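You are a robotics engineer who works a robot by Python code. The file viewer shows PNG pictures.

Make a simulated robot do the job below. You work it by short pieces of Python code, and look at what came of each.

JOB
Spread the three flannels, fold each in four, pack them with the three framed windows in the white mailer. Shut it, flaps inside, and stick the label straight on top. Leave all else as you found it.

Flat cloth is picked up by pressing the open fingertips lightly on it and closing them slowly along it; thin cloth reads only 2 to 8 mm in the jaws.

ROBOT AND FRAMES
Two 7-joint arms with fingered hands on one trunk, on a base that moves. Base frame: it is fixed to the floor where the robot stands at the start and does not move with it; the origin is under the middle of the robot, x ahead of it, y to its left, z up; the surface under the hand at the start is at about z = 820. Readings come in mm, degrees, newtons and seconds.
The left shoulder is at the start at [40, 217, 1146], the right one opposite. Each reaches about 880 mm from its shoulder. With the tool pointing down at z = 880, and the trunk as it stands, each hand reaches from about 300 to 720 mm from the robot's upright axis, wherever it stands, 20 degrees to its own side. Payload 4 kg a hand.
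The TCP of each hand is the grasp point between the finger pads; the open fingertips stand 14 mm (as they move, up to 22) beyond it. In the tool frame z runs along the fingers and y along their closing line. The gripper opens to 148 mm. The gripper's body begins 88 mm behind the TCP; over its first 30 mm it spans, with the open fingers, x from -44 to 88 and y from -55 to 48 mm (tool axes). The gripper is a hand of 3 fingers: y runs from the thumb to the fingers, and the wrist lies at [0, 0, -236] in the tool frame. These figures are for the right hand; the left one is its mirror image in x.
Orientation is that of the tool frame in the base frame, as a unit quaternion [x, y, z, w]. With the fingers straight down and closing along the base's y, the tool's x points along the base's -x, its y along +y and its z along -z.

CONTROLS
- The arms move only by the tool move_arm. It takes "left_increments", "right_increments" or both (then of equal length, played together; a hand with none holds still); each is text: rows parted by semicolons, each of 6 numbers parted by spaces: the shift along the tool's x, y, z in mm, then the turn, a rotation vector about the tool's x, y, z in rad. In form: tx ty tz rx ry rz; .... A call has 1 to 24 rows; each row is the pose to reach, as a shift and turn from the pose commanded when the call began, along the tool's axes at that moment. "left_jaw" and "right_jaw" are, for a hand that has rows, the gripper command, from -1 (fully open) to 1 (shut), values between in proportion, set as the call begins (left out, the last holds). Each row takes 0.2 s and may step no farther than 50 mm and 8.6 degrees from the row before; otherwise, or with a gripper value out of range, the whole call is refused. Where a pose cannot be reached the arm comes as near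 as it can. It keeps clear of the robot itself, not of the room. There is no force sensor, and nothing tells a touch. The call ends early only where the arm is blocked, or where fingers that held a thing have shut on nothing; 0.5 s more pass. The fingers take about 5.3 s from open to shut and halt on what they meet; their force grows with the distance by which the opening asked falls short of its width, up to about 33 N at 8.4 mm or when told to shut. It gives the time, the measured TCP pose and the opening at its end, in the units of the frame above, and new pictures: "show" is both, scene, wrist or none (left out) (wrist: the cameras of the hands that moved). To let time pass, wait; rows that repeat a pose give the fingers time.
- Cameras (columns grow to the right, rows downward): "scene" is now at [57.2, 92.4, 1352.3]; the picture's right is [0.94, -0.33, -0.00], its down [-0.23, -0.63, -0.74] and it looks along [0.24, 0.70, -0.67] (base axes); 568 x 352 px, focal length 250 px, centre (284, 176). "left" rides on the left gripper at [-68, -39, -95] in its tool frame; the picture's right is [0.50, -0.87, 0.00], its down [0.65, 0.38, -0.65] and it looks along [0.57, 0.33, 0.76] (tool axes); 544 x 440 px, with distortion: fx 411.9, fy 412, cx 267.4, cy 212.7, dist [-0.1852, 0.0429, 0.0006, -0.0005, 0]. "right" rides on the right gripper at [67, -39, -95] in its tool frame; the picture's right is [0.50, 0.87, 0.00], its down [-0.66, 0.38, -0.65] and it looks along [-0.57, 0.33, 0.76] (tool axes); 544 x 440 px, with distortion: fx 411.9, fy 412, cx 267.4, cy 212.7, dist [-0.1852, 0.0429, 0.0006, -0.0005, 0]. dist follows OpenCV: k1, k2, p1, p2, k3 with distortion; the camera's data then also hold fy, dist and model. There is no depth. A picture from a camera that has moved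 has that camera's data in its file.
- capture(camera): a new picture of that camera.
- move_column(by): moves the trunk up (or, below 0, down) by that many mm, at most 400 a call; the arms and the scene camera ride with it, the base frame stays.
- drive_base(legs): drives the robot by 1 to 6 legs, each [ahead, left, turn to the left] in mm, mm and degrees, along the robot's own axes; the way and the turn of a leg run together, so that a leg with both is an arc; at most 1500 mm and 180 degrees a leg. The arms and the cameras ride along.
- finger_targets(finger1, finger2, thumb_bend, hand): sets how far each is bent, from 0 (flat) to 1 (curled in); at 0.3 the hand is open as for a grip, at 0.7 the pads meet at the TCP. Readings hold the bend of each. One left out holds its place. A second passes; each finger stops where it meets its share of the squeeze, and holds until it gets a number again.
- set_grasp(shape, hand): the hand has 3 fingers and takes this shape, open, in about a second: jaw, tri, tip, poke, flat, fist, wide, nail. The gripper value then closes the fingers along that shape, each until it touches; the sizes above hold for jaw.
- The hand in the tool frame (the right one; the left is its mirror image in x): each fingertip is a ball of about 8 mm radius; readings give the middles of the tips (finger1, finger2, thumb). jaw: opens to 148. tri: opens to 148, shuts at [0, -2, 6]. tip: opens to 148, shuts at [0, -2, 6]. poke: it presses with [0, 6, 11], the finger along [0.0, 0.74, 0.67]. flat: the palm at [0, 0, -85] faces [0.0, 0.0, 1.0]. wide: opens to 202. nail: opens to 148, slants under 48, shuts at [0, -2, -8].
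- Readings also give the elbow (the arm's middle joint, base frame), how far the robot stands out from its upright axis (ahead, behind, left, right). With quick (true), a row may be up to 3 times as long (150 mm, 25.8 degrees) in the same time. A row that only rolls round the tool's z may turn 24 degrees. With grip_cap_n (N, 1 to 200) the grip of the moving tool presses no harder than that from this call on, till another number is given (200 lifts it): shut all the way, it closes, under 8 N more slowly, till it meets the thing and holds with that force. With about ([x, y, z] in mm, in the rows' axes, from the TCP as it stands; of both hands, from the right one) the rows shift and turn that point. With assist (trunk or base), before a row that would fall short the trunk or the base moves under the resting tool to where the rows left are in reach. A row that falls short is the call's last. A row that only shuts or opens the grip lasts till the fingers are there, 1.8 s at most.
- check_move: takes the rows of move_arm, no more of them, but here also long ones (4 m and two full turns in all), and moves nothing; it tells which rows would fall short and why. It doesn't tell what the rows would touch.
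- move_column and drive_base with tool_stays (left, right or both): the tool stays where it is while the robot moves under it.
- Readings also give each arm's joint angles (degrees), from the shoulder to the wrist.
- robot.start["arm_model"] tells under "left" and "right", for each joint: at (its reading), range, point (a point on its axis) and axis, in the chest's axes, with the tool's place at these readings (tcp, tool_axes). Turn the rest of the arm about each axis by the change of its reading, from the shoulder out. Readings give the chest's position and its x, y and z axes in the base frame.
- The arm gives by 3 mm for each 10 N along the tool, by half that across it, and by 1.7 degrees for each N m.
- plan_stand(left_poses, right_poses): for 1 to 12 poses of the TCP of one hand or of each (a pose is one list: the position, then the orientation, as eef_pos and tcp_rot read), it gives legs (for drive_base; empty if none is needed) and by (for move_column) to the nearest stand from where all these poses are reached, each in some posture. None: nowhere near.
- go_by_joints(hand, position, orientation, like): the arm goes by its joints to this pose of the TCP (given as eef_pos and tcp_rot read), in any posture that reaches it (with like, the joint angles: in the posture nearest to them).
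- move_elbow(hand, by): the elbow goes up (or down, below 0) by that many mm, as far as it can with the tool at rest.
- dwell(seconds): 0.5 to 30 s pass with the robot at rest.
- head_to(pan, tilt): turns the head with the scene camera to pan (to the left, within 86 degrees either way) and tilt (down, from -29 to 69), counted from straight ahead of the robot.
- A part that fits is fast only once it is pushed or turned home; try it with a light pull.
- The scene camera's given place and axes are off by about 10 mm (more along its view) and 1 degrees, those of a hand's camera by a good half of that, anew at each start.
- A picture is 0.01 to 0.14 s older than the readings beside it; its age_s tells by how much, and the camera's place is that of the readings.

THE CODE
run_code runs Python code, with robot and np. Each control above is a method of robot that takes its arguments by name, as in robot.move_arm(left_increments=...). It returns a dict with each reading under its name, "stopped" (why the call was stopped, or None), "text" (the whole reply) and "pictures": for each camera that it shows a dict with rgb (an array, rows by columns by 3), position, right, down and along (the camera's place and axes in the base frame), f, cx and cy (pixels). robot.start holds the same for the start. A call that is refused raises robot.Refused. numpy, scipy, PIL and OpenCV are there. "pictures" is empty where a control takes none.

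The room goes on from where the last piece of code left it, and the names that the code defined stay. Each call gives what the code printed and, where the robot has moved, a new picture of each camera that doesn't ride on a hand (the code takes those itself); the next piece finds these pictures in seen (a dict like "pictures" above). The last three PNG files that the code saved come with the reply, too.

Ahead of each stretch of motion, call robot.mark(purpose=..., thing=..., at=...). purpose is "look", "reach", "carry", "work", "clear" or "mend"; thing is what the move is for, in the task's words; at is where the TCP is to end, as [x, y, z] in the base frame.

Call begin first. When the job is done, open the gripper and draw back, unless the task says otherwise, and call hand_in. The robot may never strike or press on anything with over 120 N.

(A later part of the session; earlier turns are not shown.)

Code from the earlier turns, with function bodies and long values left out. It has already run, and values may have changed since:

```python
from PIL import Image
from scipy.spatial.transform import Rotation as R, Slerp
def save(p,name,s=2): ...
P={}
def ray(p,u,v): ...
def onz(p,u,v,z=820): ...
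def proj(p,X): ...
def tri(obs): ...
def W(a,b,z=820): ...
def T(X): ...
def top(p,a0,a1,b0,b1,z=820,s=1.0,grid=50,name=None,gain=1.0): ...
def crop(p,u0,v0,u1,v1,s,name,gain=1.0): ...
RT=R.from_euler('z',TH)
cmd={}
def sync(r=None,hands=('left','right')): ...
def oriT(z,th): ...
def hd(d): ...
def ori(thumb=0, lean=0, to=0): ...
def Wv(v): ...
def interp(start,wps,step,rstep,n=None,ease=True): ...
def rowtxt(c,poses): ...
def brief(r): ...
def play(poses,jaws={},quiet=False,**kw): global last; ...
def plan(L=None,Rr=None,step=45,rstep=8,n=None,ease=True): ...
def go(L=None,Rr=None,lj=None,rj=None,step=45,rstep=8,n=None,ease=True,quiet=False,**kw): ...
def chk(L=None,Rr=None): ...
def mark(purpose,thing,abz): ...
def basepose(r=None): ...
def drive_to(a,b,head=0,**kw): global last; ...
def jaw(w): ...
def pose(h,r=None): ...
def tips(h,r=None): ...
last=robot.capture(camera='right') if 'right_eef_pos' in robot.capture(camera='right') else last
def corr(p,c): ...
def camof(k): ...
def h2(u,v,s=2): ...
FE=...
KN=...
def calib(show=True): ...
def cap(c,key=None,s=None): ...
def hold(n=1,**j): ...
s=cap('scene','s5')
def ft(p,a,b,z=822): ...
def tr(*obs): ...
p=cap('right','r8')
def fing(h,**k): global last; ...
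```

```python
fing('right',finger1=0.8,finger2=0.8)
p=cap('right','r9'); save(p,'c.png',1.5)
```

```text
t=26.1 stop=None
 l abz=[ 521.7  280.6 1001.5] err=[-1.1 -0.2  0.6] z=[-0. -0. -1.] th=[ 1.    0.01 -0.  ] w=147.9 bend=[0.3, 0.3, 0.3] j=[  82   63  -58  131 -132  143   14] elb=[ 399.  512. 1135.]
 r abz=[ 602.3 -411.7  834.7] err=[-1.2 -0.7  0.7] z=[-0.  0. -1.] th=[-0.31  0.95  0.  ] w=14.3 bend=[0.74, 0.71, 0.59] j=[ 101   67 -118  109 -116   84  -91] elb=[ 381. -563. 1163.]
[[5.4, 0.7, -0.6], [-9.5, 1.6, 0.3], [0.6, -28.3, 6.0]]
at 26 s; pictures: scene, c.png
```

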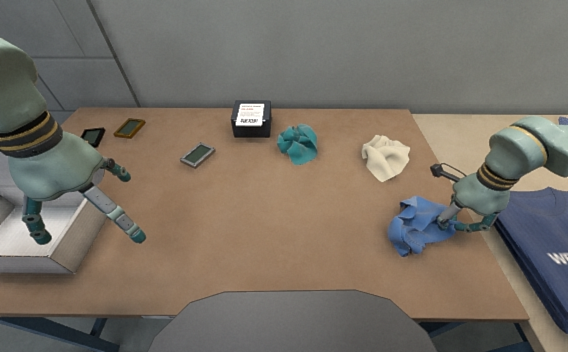

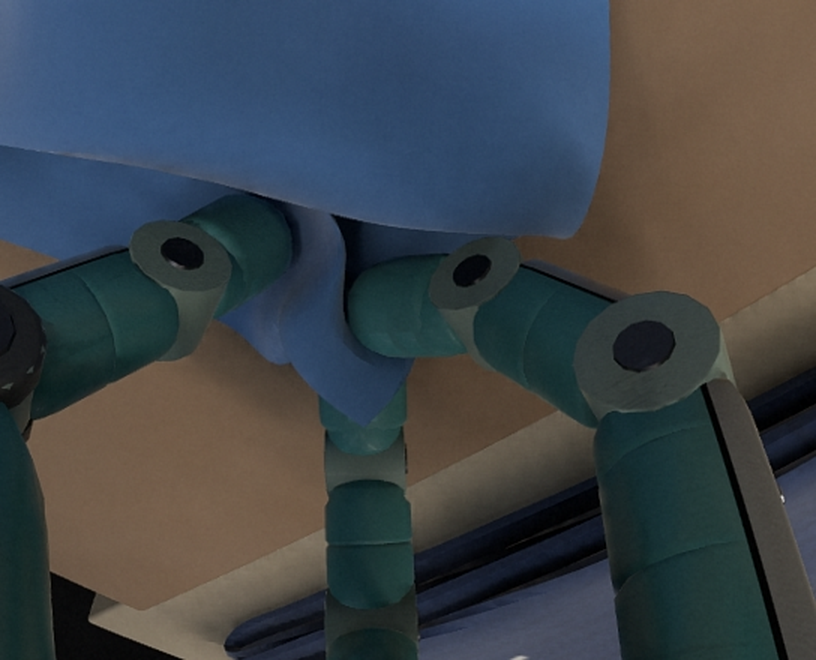

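```python
qh=ori(90,35,70)
chk(Rr=[([590,-250,1080],ori(100,15,70)),([590,-70,1200],qh)])
mark('carry','blue flannel by its corner',[590,-70,1200])
go(Rr=[([602,-408,855],None,12),([598,-370,930],None,30),([590,-250,1080],ori(100,15,70),40),([590,-70,1200],qh,35)])
print(last['right_fingertips'])
cap('right','r10',1.5); s=cap('scene','s6',2)
```

```text
['every row is in reach', 'right fingertips at the last pose, as now bent (base frame): [[569.0, 178.0, 1202.0], [556.0, 172.0, 1198.0], [554.0, 201.0, 1211.0]]']
  >> ["right joints allow a turn about the tool's z of: [210.0, -130.0]"]
t=30.8 stop=None
 l abz=[ 521.7  281.4 1001.3] err=[-1.1  0.6  0.4] z=[-0. -0. -1.] th=[ 1.    0.01 -0.  ] w=147.9 bend=[0.3, 0.3, 0.3] j=[  82   63  -58  131 -132  143   14] elb=[ 399.  512. 1136.]
 r abz=[ 588.4  -71.  1200.2] err=[-1.6 -1.   0.2] z=[ 0.19  0.54 -0.82] th=[-0.06  0.84  0.54] w=13.0 bend=[0.74, 0.71, 0.59] j=[123  41 -83 114 -84  83 -35] elb=[ 462. -453. 1308.]
[[3.3, -1.9, -1.8], [-10.7, 1.3, -0.4], [0.6, -28.3, 6.0]]
at 32 s; pictures: scene, right.png, scene.png
```

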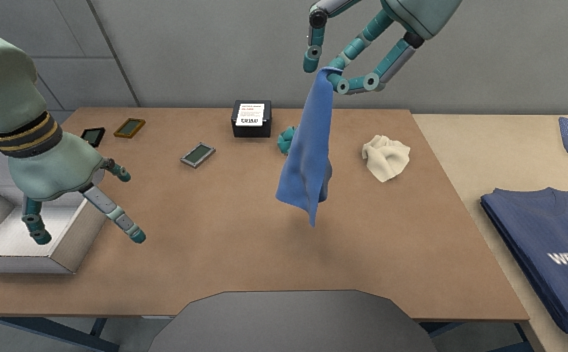

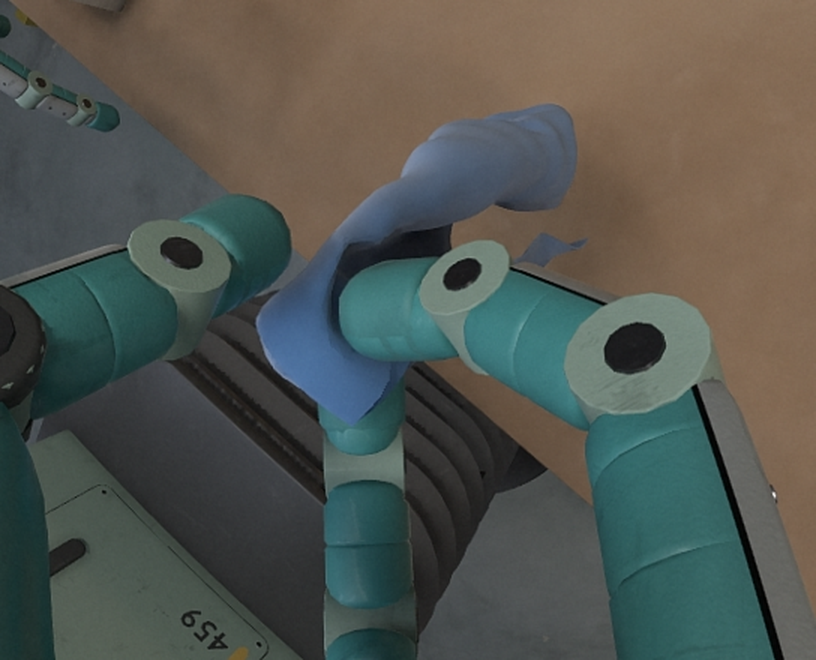

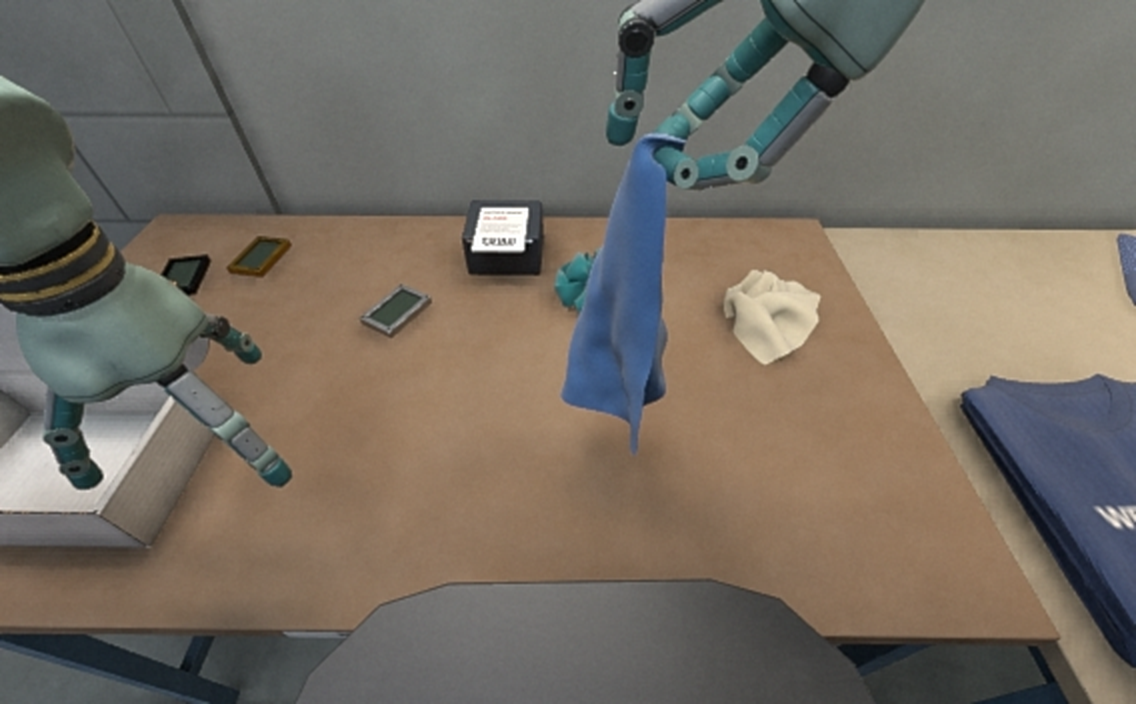

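```python
tr((P['r10'],*h2(587,240,1.5)),(P['s6'],*h2(634,453)))
tr((P['r10'],*h2(563,103,1.5)),(P['s6'],*h2(563,400)))
crop(P['s6'],250,50,370,250,5,'c.png');crop(P['r10'],240,40,420,220,5,'c2.png');
cap('left','l1',1.5);
```

```text
[580.3 -88.9 847.1] [[1.2, 1.5], [-0.9, -0.2]]
[649.7 -12.3 851. ] [[-1.4, -1.6], [0.9, 0.3]]
at 34 s; pictures: c.png, c2.png, left.png
```

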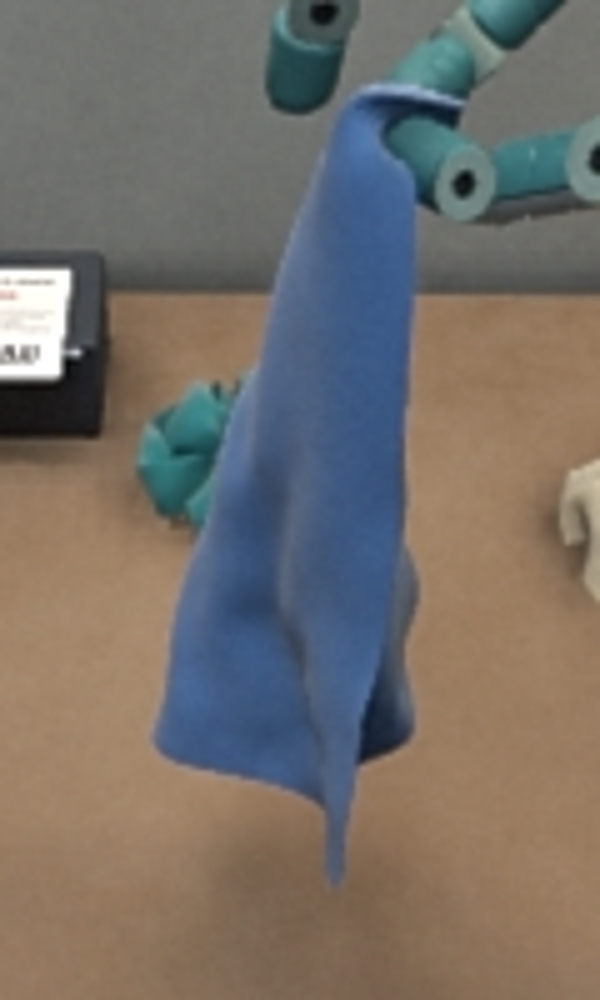

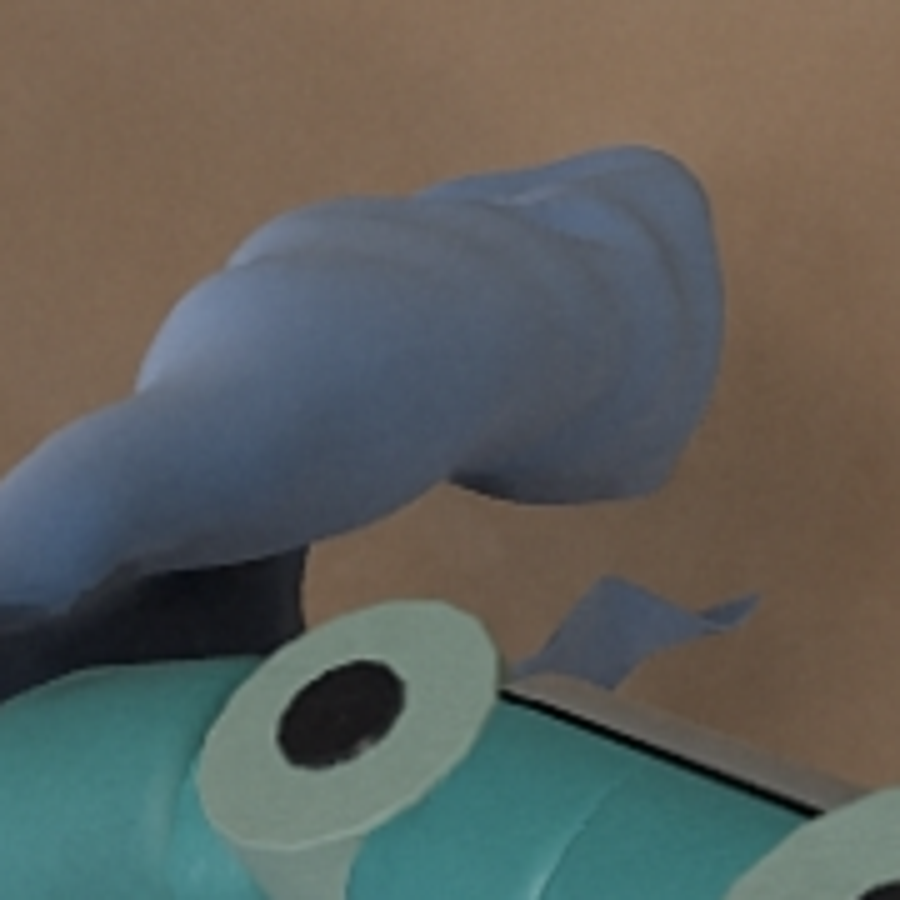

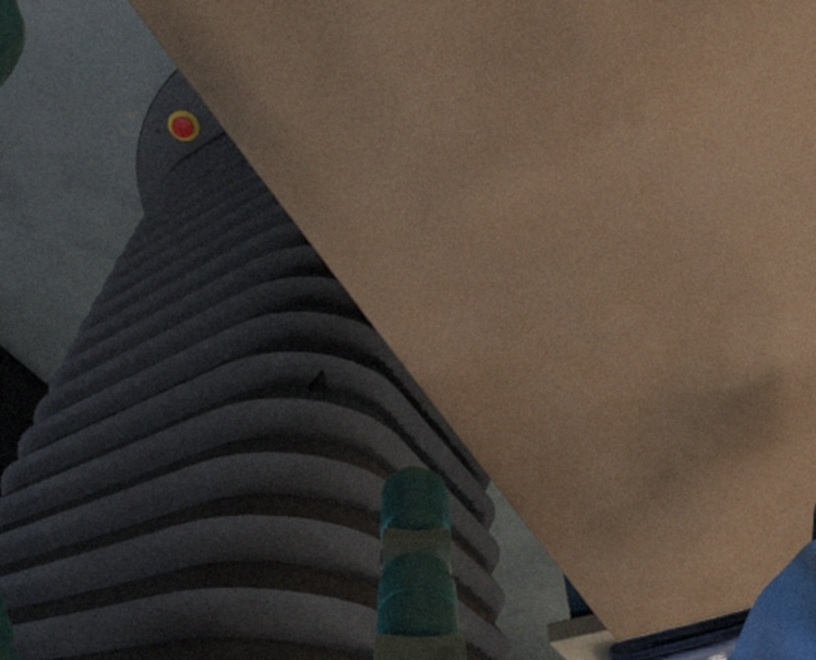

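```python
ql=ori(30,45,-90)
chk(L=[([590,120,990],ql)])
mark('reach','second corner of the blue flannel',[590,120,990])
go(L=[([590,120,990],ql)],lj=jaw(70),n=12)
cap('left','l2',2); s=cap('scene','s7');crop(s,250,50,370,250,5,'c.png');
```

```text
['every row is in reach', 'left fingertips at the last pose, as now bent (base frame): [[413.0, 344.0, 957.0], [513.0, 294.0, 1044.0], [543.0, 402.0, 957.0]]']
  >> ["left joints allow a turn about the tool's z of: [230.0, -150.0]"]
t=38.3 stop=None
 l abz=[589.4 119.8 990.7] err=[-0.6 -0.2  0.7] z=[ 0.   -0.7  -0.71] th=[ 0.86  0.36 -0.35] w=68.6 bend=[0.51, 0.51, 0.51] j=[  47   42  -22  120 -119  116   55] elb=[436. 431. 975.]
 r abz=[ 588.4  -71.4 1200.3] err=[-1.6 -1.4  0.3] z=[ 0.19  0.54 -0.82] th=[-0.06  0.84  0.54] w=13.0 bend=[0.74, 0.71, 0.59] j=[123  41 -83 114 -84  83 -35] elb=[ 462. -453. 1308.]
at 38 s; pictures: scene, left.png, c.png
```

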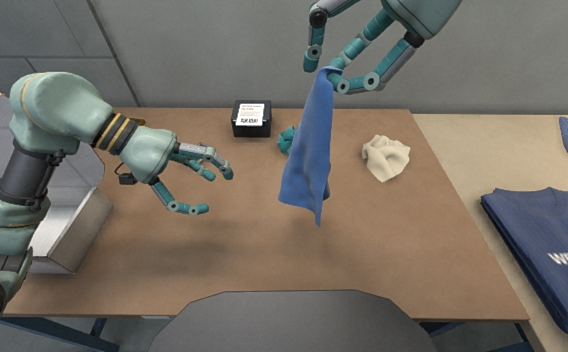

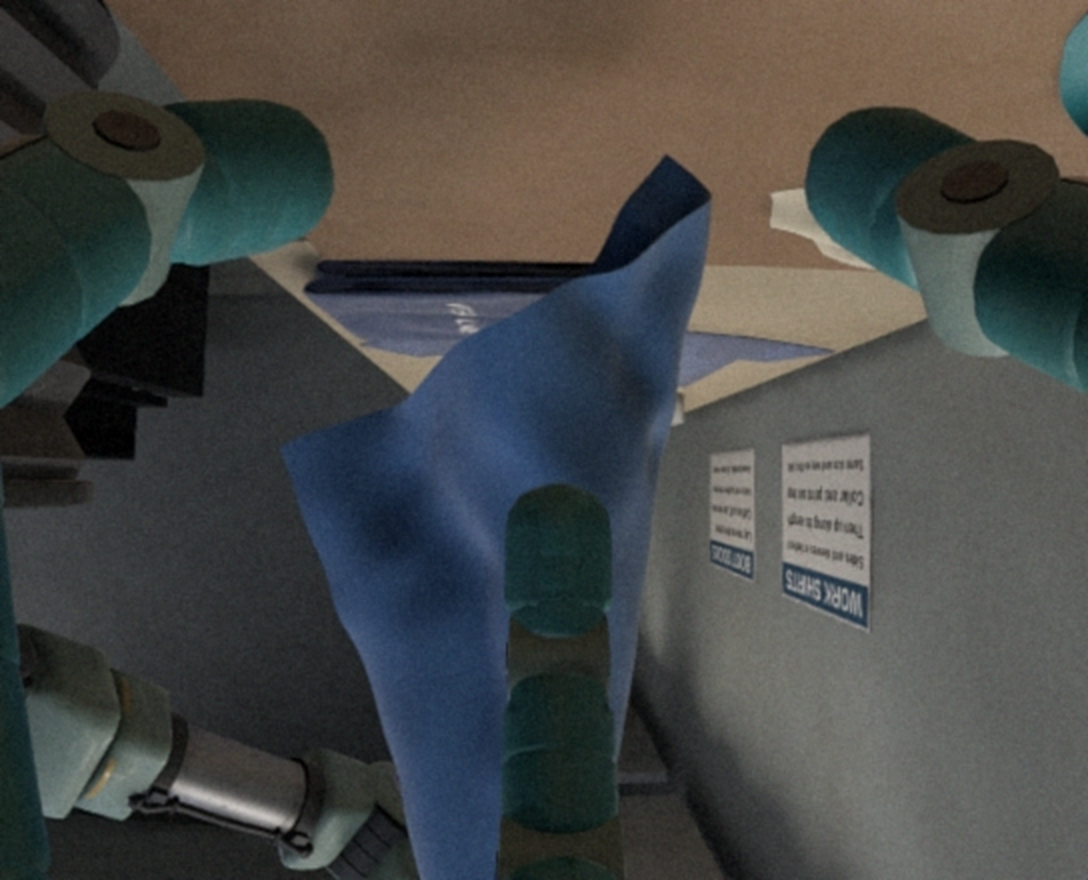

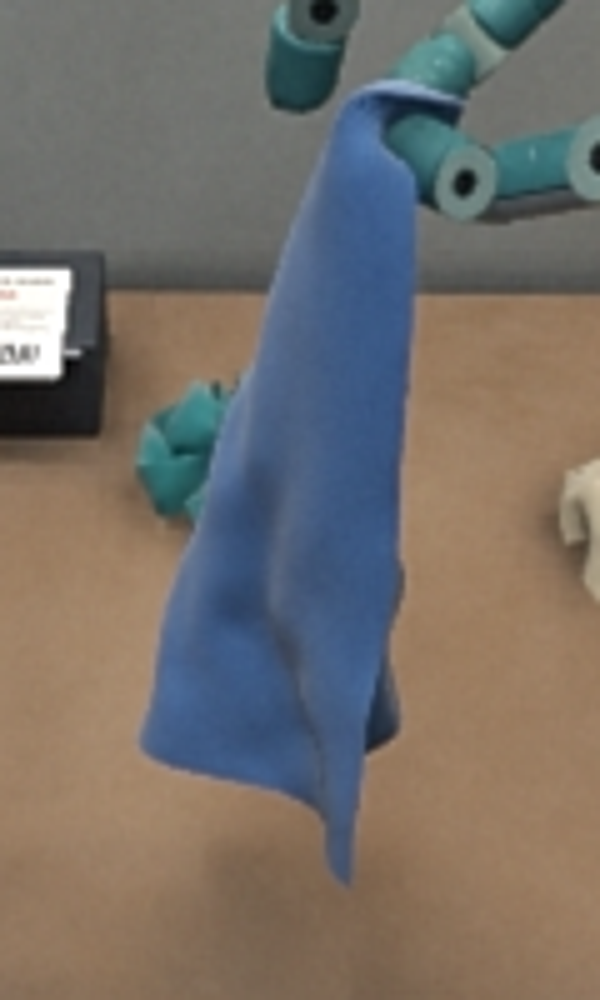

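```python
def hc(u,v,u0,v0,s): return (u0+(u+.5)/s-.5,v0+(v+.5)/s-.5)
tr((P['l2'],*h2(281,449)),(P['s7'],*hc(350,887,250,50,5)))
tr((P['l2'],*h2(711,195)),(P['s7'],*hc(142,748,250,50,5)))
ims=[]
for i in range(3):
    l=cap('left','l3'); s=cap('scene','s8')
    ims.append(np.hstack([crop(l,120,60,380,260,2,None,1.4),crop(s,250,150,370,250,4,None)]))
Image.fromarray(np.vstack(ims)).save('c.png'); cap('right','r11',1.5);
```

```text
[491.7 -73.9 990.1] [[2.6, 1.6], [-0.4, 1.4]]
[632.   -4.5 902.6] [[-18.7, -13.8], [0.3, -6.6]]
at 38 s; pictures: c.png, right.png
```

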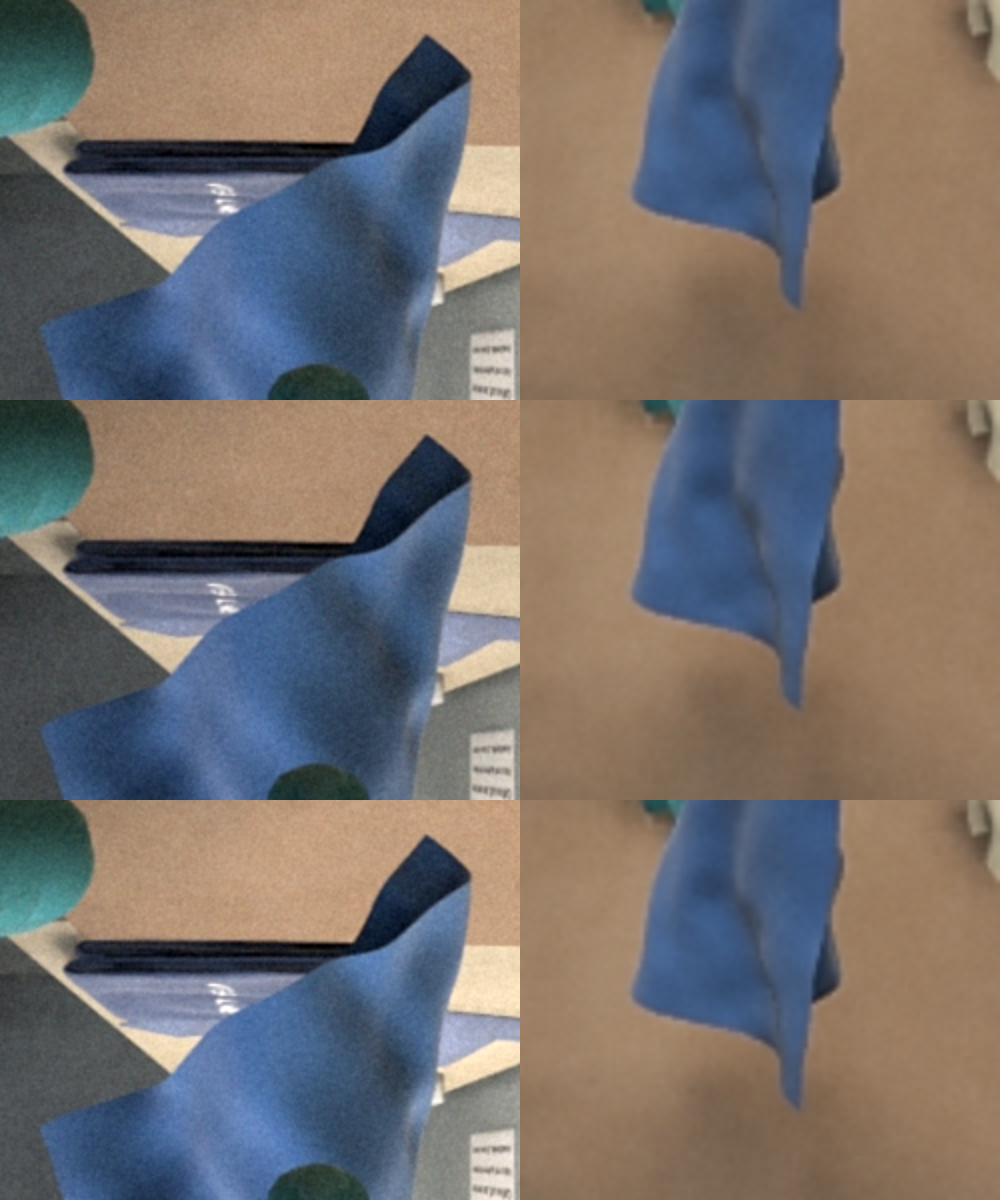

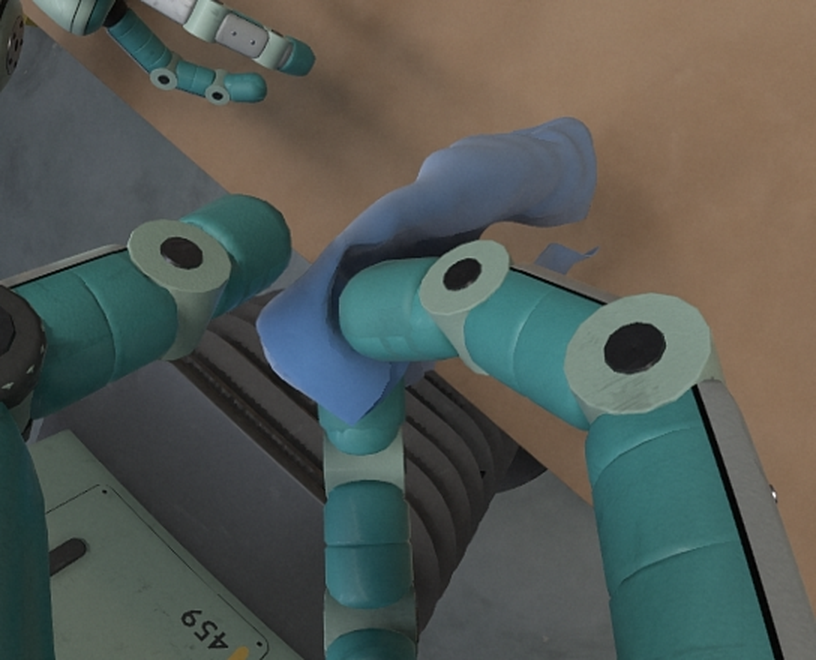

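```python
qh=ori(5,20,50)
chk(Rr=[([600,-100,1175],qh)])
mark('carry','blue flannel, second corner toward the left hand',[600,-100,1175])
go(Rr=[([600,-100,1175],qh)],L=[([595,100,975],ql)],rstep=6,lj=jaw(56))
import time; time.sleep(2.5)
l=cap('left','l4',2); s=cap('scene','s9');crop(s,220,60,380,260,5,'c.png'); cap('right','r12',1.5);
```

```text
['every row is in reach', 'right fingertips at the last pose, as now bent (base frame): [[589.0, 151.0, 1177.0], [580.0, 163.0, 1178.0], [611.0, 168.0, 1177.0]]']
  >> ["left joints allow a turn about the tool's z of: [230.0, -150.0]", "right joints allow a turn about the tool's z of: [130.0, -210.0]"]
t=42.5 stop=None
 l abz=[593.8 100.2 975.5] err=[-1.2  0.2  0.5] z=[ 0.   -0.7  -0.71] th=[ 0.86  0.36 -0.35] w=54.3 bend=[0.55, 0.55, 0.55] j=[  46   39  -25  120 -122  115   56] elb=[441. 419. 964.]
 r abz=[ 598.6 -101.1 1174.9] err=[-1.4 -1.1 -0.1] z=[ 0.22  0.26 -0.94] th=[0.97 0.06 0.24] w=12.5 bend=[0.75, 0.71, 0.59] j=[130  36 -93 111 -91  95  44] elb=[ 457. -425. 1346.]
at 45 s; pictures: scene, left.png, c.png, right.png
```

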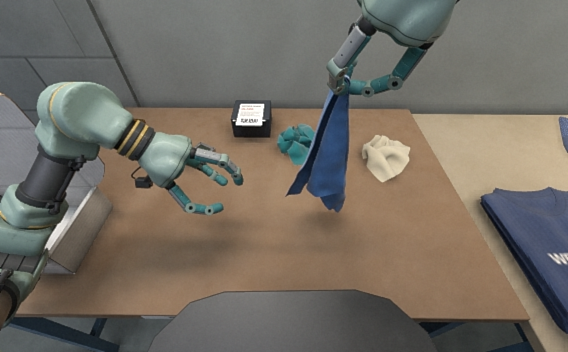

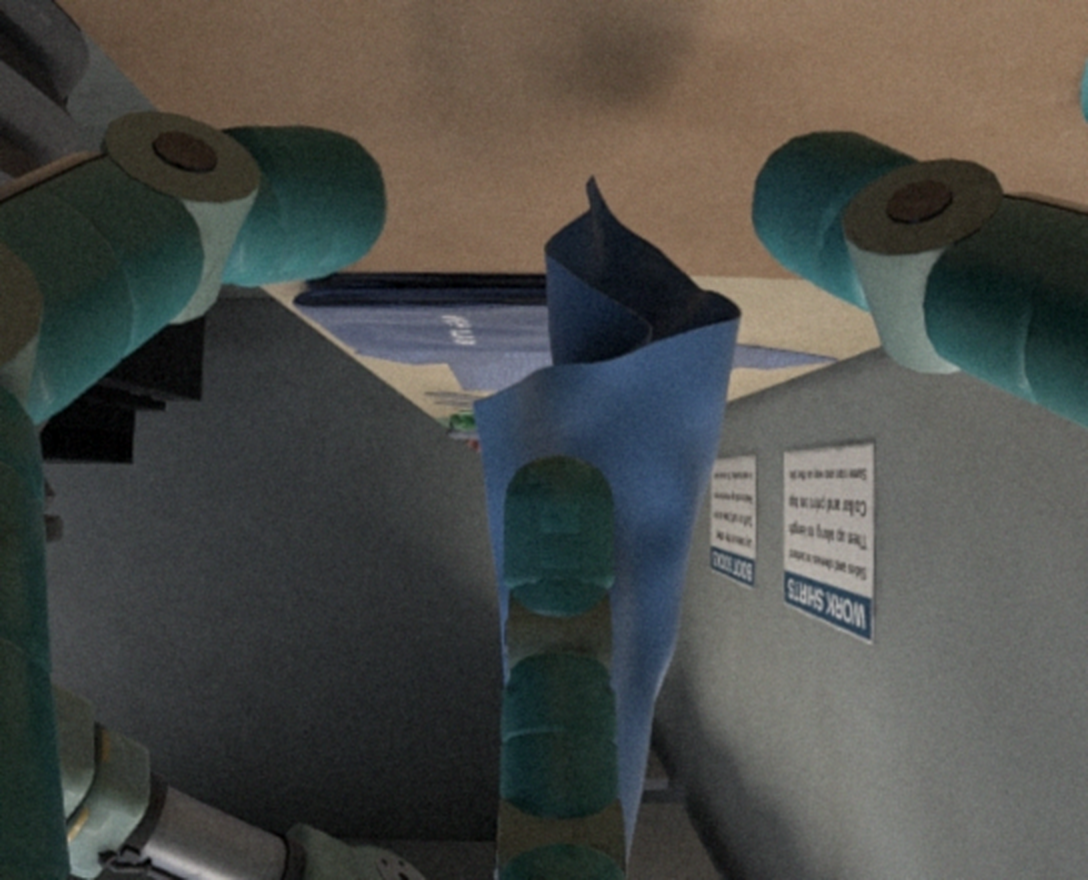

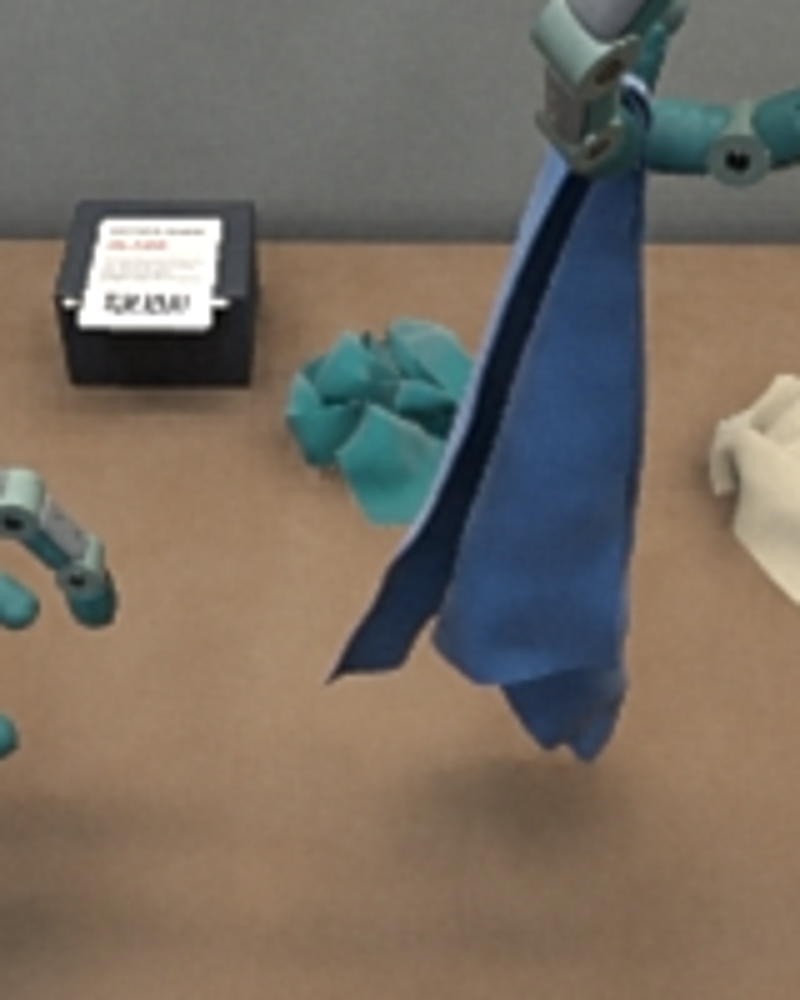

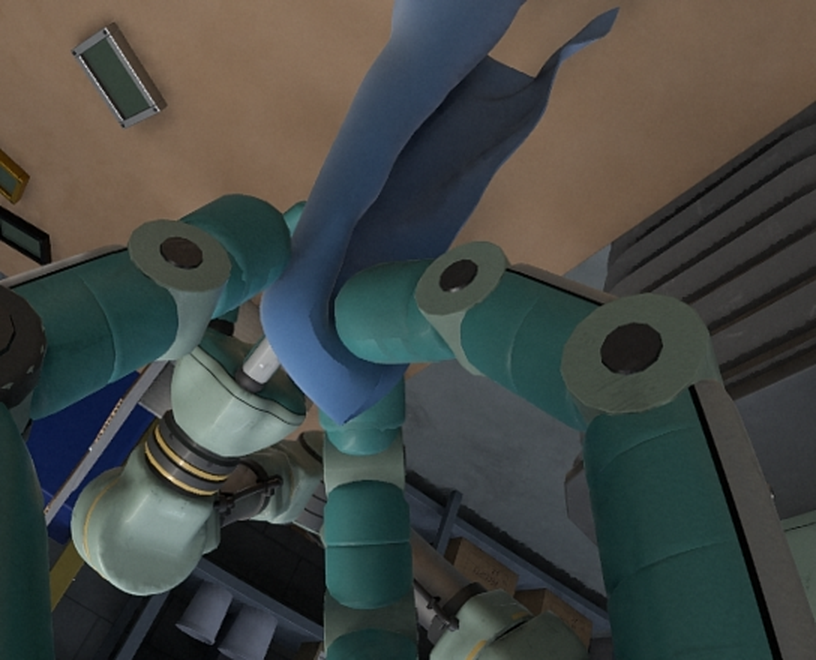

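```python
last=robot.capture(camera='left'); t=tips('left')
KN+=[('l4',t[0],*h2(322,194),3),('l4',t[2],*h2(818,198),3),('l4',t[1],*h2(559,511),3)]
FE['bx']=[('l0',*h2(440,430)),('s1',*h2(280,443)),('s3',*h2(147,548)),('s0',*h2(600,372))]
FE['bt']=[('l0',*h2(425,571)),('s1',*hc(436,568,20,60,4)),('s3',*h2(99,514)),('s0',*h2(601,334))]
FE['cb']=[('l4',*h2(475,401)),('s9',*hc(326,683,220,60,5))]
calib()
B=tr((P['l4'],*h2(475,401)),(P['s9'],*hc(326,683,220,60,5)))
B1=tr((P['l4'],*h2(555,364)),(P['s9'],*hc(400,668,220,60,5)))
B2=tr((P['l4'],*h2(502,600)),(P['s9'],*hc(395,565,220,60,5)))
```

```text
Traceback (most recent call last):
  File "code23", line 2, in <module>
    last=robot.capture(camera='left'); t=tips('left')
                                         ~~~~^^^^^^^^
  File "code8", line 5, in tips
    r=r or last; p,q=pose(h,r); return p+q.apply(np.array(r[h+'_fingertips']))
                     ~~~~^^^^^
  File "code8", line 3, in pose
    r=r or last; return np.array(r[h+'_eef_pos']),R.from_quat(r[h+'_tcp_rot'])
                                 ~^^^^^^^^^^^^^^
KeyError: 'left_eef_pos'
at 45 s; pictures: none, as the robot has not moved
```

```python
print(last.keys())
pl=Wv([593.8,100.2,975.5]); 
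# left pose from the camera's own data
pr=P['l4']['raw']; 
Mc=np.array([[0.5,-0.866,0],[0.655,0.378,-0.655],[0.567,0.327,0.756]])
Rl=R.from_matrix(np.stack([pr['right'],pr['down'],pr['along']],1)@Mc)
print((cmd['left'][1].inv()*Rl).as_rotvec(degrees=True))
t=pl+Rl.apply([[-31,18,6],[31,17.8,6],[0,-36.6,6]])
KN+=[('l4',t[0],*h2(322,194),3),('l4',t[2],*h2(818,198),3),('l4',t[1],*h2(559,511),3)]
FE['bx']=[('l0',*h2(440,430)),('s1',*h2(280,443)),('s3',*h2(147,548)),('s0',*h2(600,372))]
FE['bt']=[('l0',*h2(425,571)),('s1',*hc(436,568,20,60,4)),('s3',*h2(99,514)),('s0',*h2(601,334))]
FE['cb']=[('l4',*h2(475,401)),('s9',*hc(326,683,220,60,5))]
calib()
B=tr((P['l4'],*h2(475,401)),(P['s9'],*hc(326,683,220,60,5)))
B1=tr((P['l4'],*h2(555,364)),(P['s9'],*hc(400,668,220,60,5)))
B2=tr((P['l4'],*h2(502,600)),(P['s9'],*hc(395,565,220,60,5)))
```

```text
dict_keys(['stopped', 'text', 'taken', 'pictures'])
[ 0.10292972 -0.25356243 -0.22697753]
{'left': array([-2.89,  7.11, 15.47, -0.25,  0.17, -0.13]), 'right': array([ 4.62, -2.99,  2.24,  0.2 , -0.25,  0.87]), 'scene': array([-4.25, -3.19,  3.4 ,  0.04,  0.44,  0.76])} rms 0.9607863512222347
c [ 615.7 -444.6  819.6] [[0.4, -0.1], [-0.2, -0.3], [0.1, -0.4]]
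K [ 679.8 -403.8  819.4] [[-0.8, -0.2], [-0.4, 0.2]]
A [ 547.8 -333.4  837.9] [[-0.2, -0.0], [0.2, 0.0]]
D [ 598.  -276.3  867.1] [[1.6, -0.0], [-1.8, 0.1]]
E [ 621.3 -319.8  864.6] [[1.5, -0.0], [-1.6, 0.0]]
bx [493.1 419.6 825. ] [[0.2, 0.8], [0.6, 0.3], [0.1, -0.8], [-1.0, 0.3]]
bt [493.8 417.  901.8] [[-0.0, -0.5], [0.4, 0.1], [-0.6, -0.0], [0.3, -0.0]]
cb [574.2 -17.9 971.4] [[0.4, 0.3], [-0.0, 0.4]]
[[7.2, 5.3], [-1.9, 1.9], [2.1, -4.7], [-3.2, -1.1], [2.6, -0.1], [0.2, -1.2], [-1.4, 2.6], [-0.3, 0.9], [-0.1, -6.1]]
[574.4 -18.  971.5] [[0.7, 0.6], [-0.0, 0.3]]
[595.7 -47.4 955.6] [[-1.7, -1.3], [0.0, -0.7]]
[ 581.1  -41.6 1028.9] [[0.3, 0.3], [0.0, 0.1]]
at 45 s; pictures: none, as the robot has not moved
```

```python
ql=ori(33,50,-57); zt=RT.inv().apply(ql.apply([0,0,1.]))
g=np.array([585,-37,979.])+6*hd(213)-4*zt; print(g)
pre=g-55*hd(-57)
chk(L=[(pre,ql),(g,ql)])
mark('reach','second corner of the blue flannel',g)
go(L=[(pre,ql,30),(g,ql,15)])
l=cap('left','l5',2); s=cap('scene','s10');crop(s,220,110,380,260,6,'c.png');
```

```text
[578.29910577 -37.6979985  981.57115044]
['left hand would fall short: row 1, 2 (row 1: joint 4 at its end (1 is at the shoulder); short by 24.0 mm and 6.0 degrees; another posture of the arm reaches the last pose; with assist the robot looks for a place from which the rows are in reach)', 'left fingertips at the last pose, as now bent (base frame): [[520.0, 195.0, 955.0], [553.0, 174.0, 1002.0], [565.0, 230.0, 978.0]]']
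  >> ['left hand out of reach, approached as far as the arm can: row 4 (row 4: joint 4 at its end (1 is at the shoulder); short by 15.0 mm and 4.0 degrees)', "left joints allow a turn about the tool's z of: [340.0, -110.0]"]
t=46.0 stop=None
 l abz=[559.6  29.4 981.1] err=[-18.7  67.1  -0.5] z=[ 0.32 -0.67 -0.67] th=[ 0.86  0.5  -0.08] w=54.3 bend=[0.55, 0.55, 0.55] j=[  45   32  -31  144 -148  112   78] elb=[455. 379. 940.]
 r abz=[ 598.4 -100.4 1175.4] err=[-1.6 -0.4  0.4] z=[ 0.22  0.26 -0.94] th=[0.97 0.06 0.24] w=12.5 bend=[0.75, 0.71, 0.59] j=[130  36 -93 111 -90  95  44] elb=[ 457. -424. 1347.]
at 46 s; pictures: scene, left.png, c.png
```

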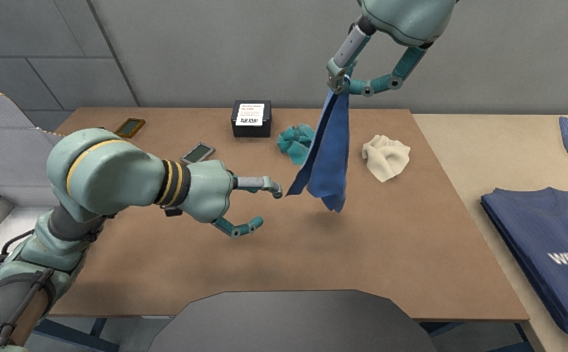

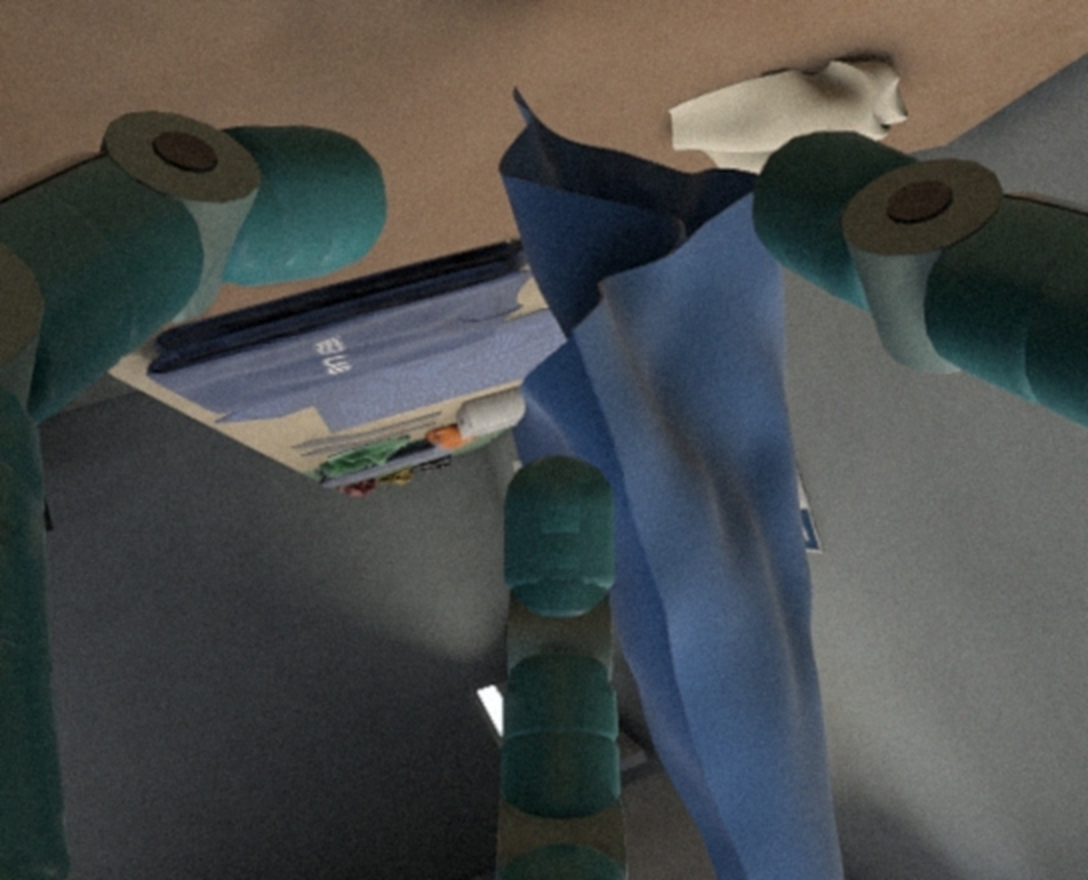

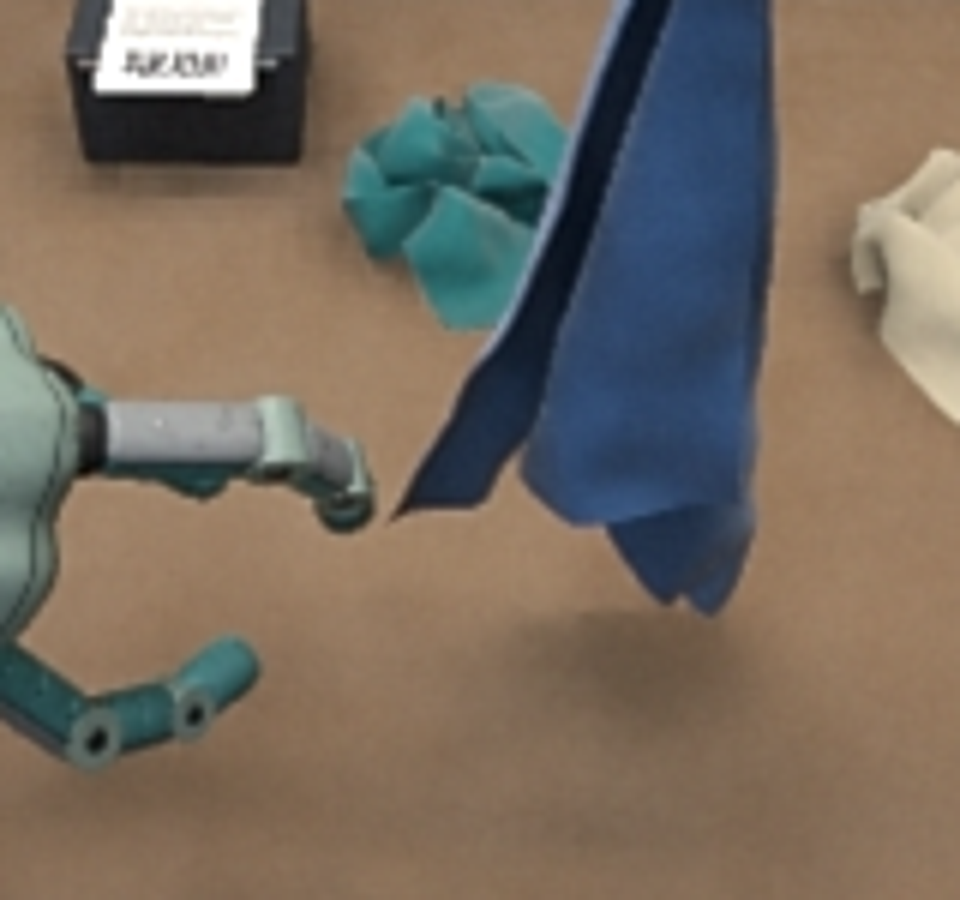

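```python
sync(last,['left'])
def short(txt): return [l for l in txt.split('\n') if 'short' in l]
def play(poses,jaws={},quiet=False,check=True,**kw):
    global last
    n=len(next(iter(poses.values())))
    k=int(np.ceil(n/24)); cuts=[round(i*n/k) for i in range(k+1)]
    if check and not kw.get('assist'):
        idx=sorted(set(np.linspace(0,n-1,min(n,24)).round().astype(int)))
        r=robot.check_move(**{h+'_increments':rowtxt(cmd[h],[pp[i] for i in idx]) for h,pp in poses.items()})
        if short(r['text']): raise RuntimeError('NOT MOVED: '+str(short(r['text'])))
    for i in range(k):
        a={}
        for h,pp in poses.items():
            a[h+'_increments']=rowtxt(cmd[h],pp[cuts[i]:cuts[i+1]])
            if i==0 and jaws.get(h) is not None: a[h+'_jaw']=float(jaws[h])
        last=robot.move_arm(**a,**kw)
        for h,pp in poses.items(): cmd[h]=pp[cuts[i+1]-1]
        extra=[l for l in last['text'].split('\n') if not any(l.startswith(x) for x in ('time','left_','right_','trunk travel','robot x','stands out','chest ','head pan','left joints allow','right joints allow'))]
        if extra: print('  >>',extra)
        if last['stopped'] or any('out of reach' in l for l in extra):
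            brief(last); sync(last,list(poses)); raise RuntimeError('STOPPED; resynced')
    if not quiet: brief(last)
    return True
B=tr((P['l5'],*h2(599,283)),(P['s10'],*hc(390,520,220,110,6)),(P['l4'],*h2(475,401)))
B=tr((P['l5'],*h2(599,283)),(P['s10'],*hc(390,520,220,110,6)))
ql=ori(28,45,-68); zt=RT.inv().apply(ql.apply([0,0,1.]))
g=np.array([585,-37,979.])+6*hd(208)-4*zt; print(g)
chk(L=[(g-35*hd(-60),ql),(g,ql)])
```

```text
[577.3 -16.1 968.4] [[-7.7, 10.2], [-0.9, -0.2], [6.0, -5.4]]
[581.2 -17.7 964.4] [[-2.6, -0.9], [-0.1, -0.6]]
[578.64276699 -37.19435741 981.82842712]
['every row is in reach', 'left fingertips at the last pose, as now bent (base frame): [[517.0, 199.0, 957.0], [552.0, 174.0, 1000.0], [569.0, 228.0, 974.0]]']
at 46 s; pictures: scene
```

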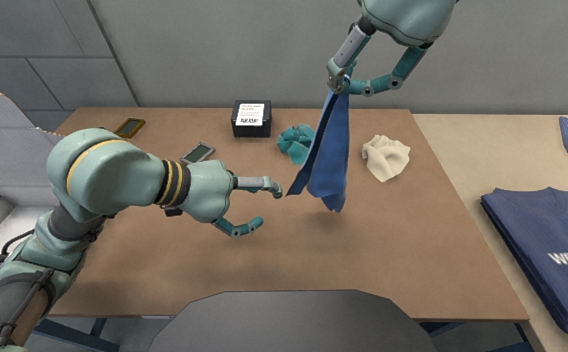

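```python
for X in ([574.4,-18,971.5],B1,B2): print(proj(P['l5'],Wv(X))*2+.5)
B=tr((P['l5'],*h2(573,333)),(P['s10'],*hc(390,520,220,110,6)),(P['l4'],*h2(475,401)))
crop(P['l5'],230,100,400,260,6,'c.png',1.5);
```

```text
[571.91500661 324.63223465]
[610.89552768 266.5930486 ]
[655.79177237 589.91652718]
[574.  -17.8 972.2] [[-0.9, -2.4], [0.0, -0.0], [0.0, 1.7]]
at 46 s; pictures: c.png
```

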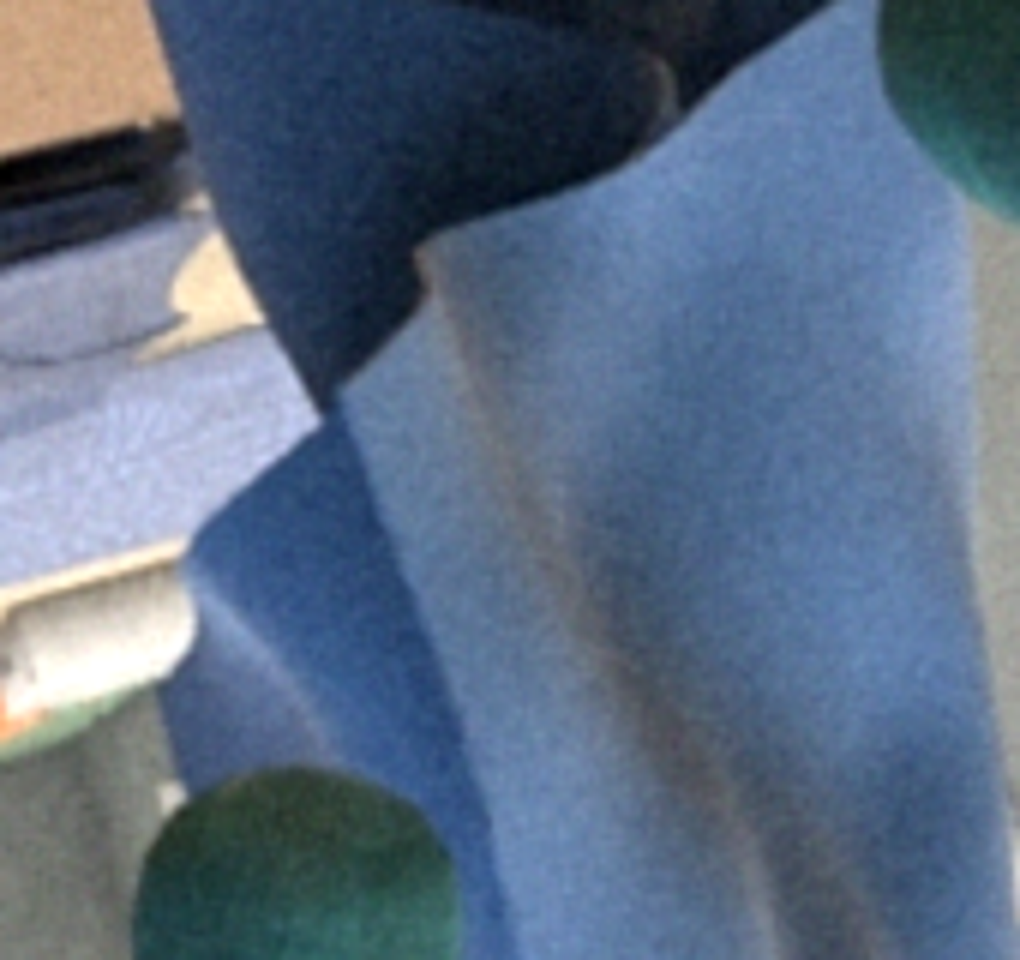

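```python
FE['cb'].append(('l5',*h2(573,330)))
go(L=[(g-35*hd(-60),ql,20),(g,ql,12)])
l=cap('left','l6',2); s=cap('scene','s11');crop(s,220,110,380,260,6,'c.png');
```

```text
t=47.6 stop=None
 l abz=[578.7 -37.7 980.6] err=[ 0.  -0.5 -1.2] z=[ 0.26 -0.65 -0.71] th=[ 0.9   0.44 -0.07] w=54.3 bend=[0.55, 0.55, 0.55] j=[  54   22  -43  136 -153  114   78] elb=[503. 319. 959.]
 r abz=[ 598.4 -101.3 1175.4] err=[-1.6 -1.3  0.4] z=[ 0.22  0.26 -0.94] th=[0.97 0.06 0.24] w=12.5 bend=[0.75, 0.71, 0.59] j=[130  36 -93 111 -90  95  44] elb=[ 457. -424. 1347.]
at 48 s; pictures: scene, left.png, c.png
```

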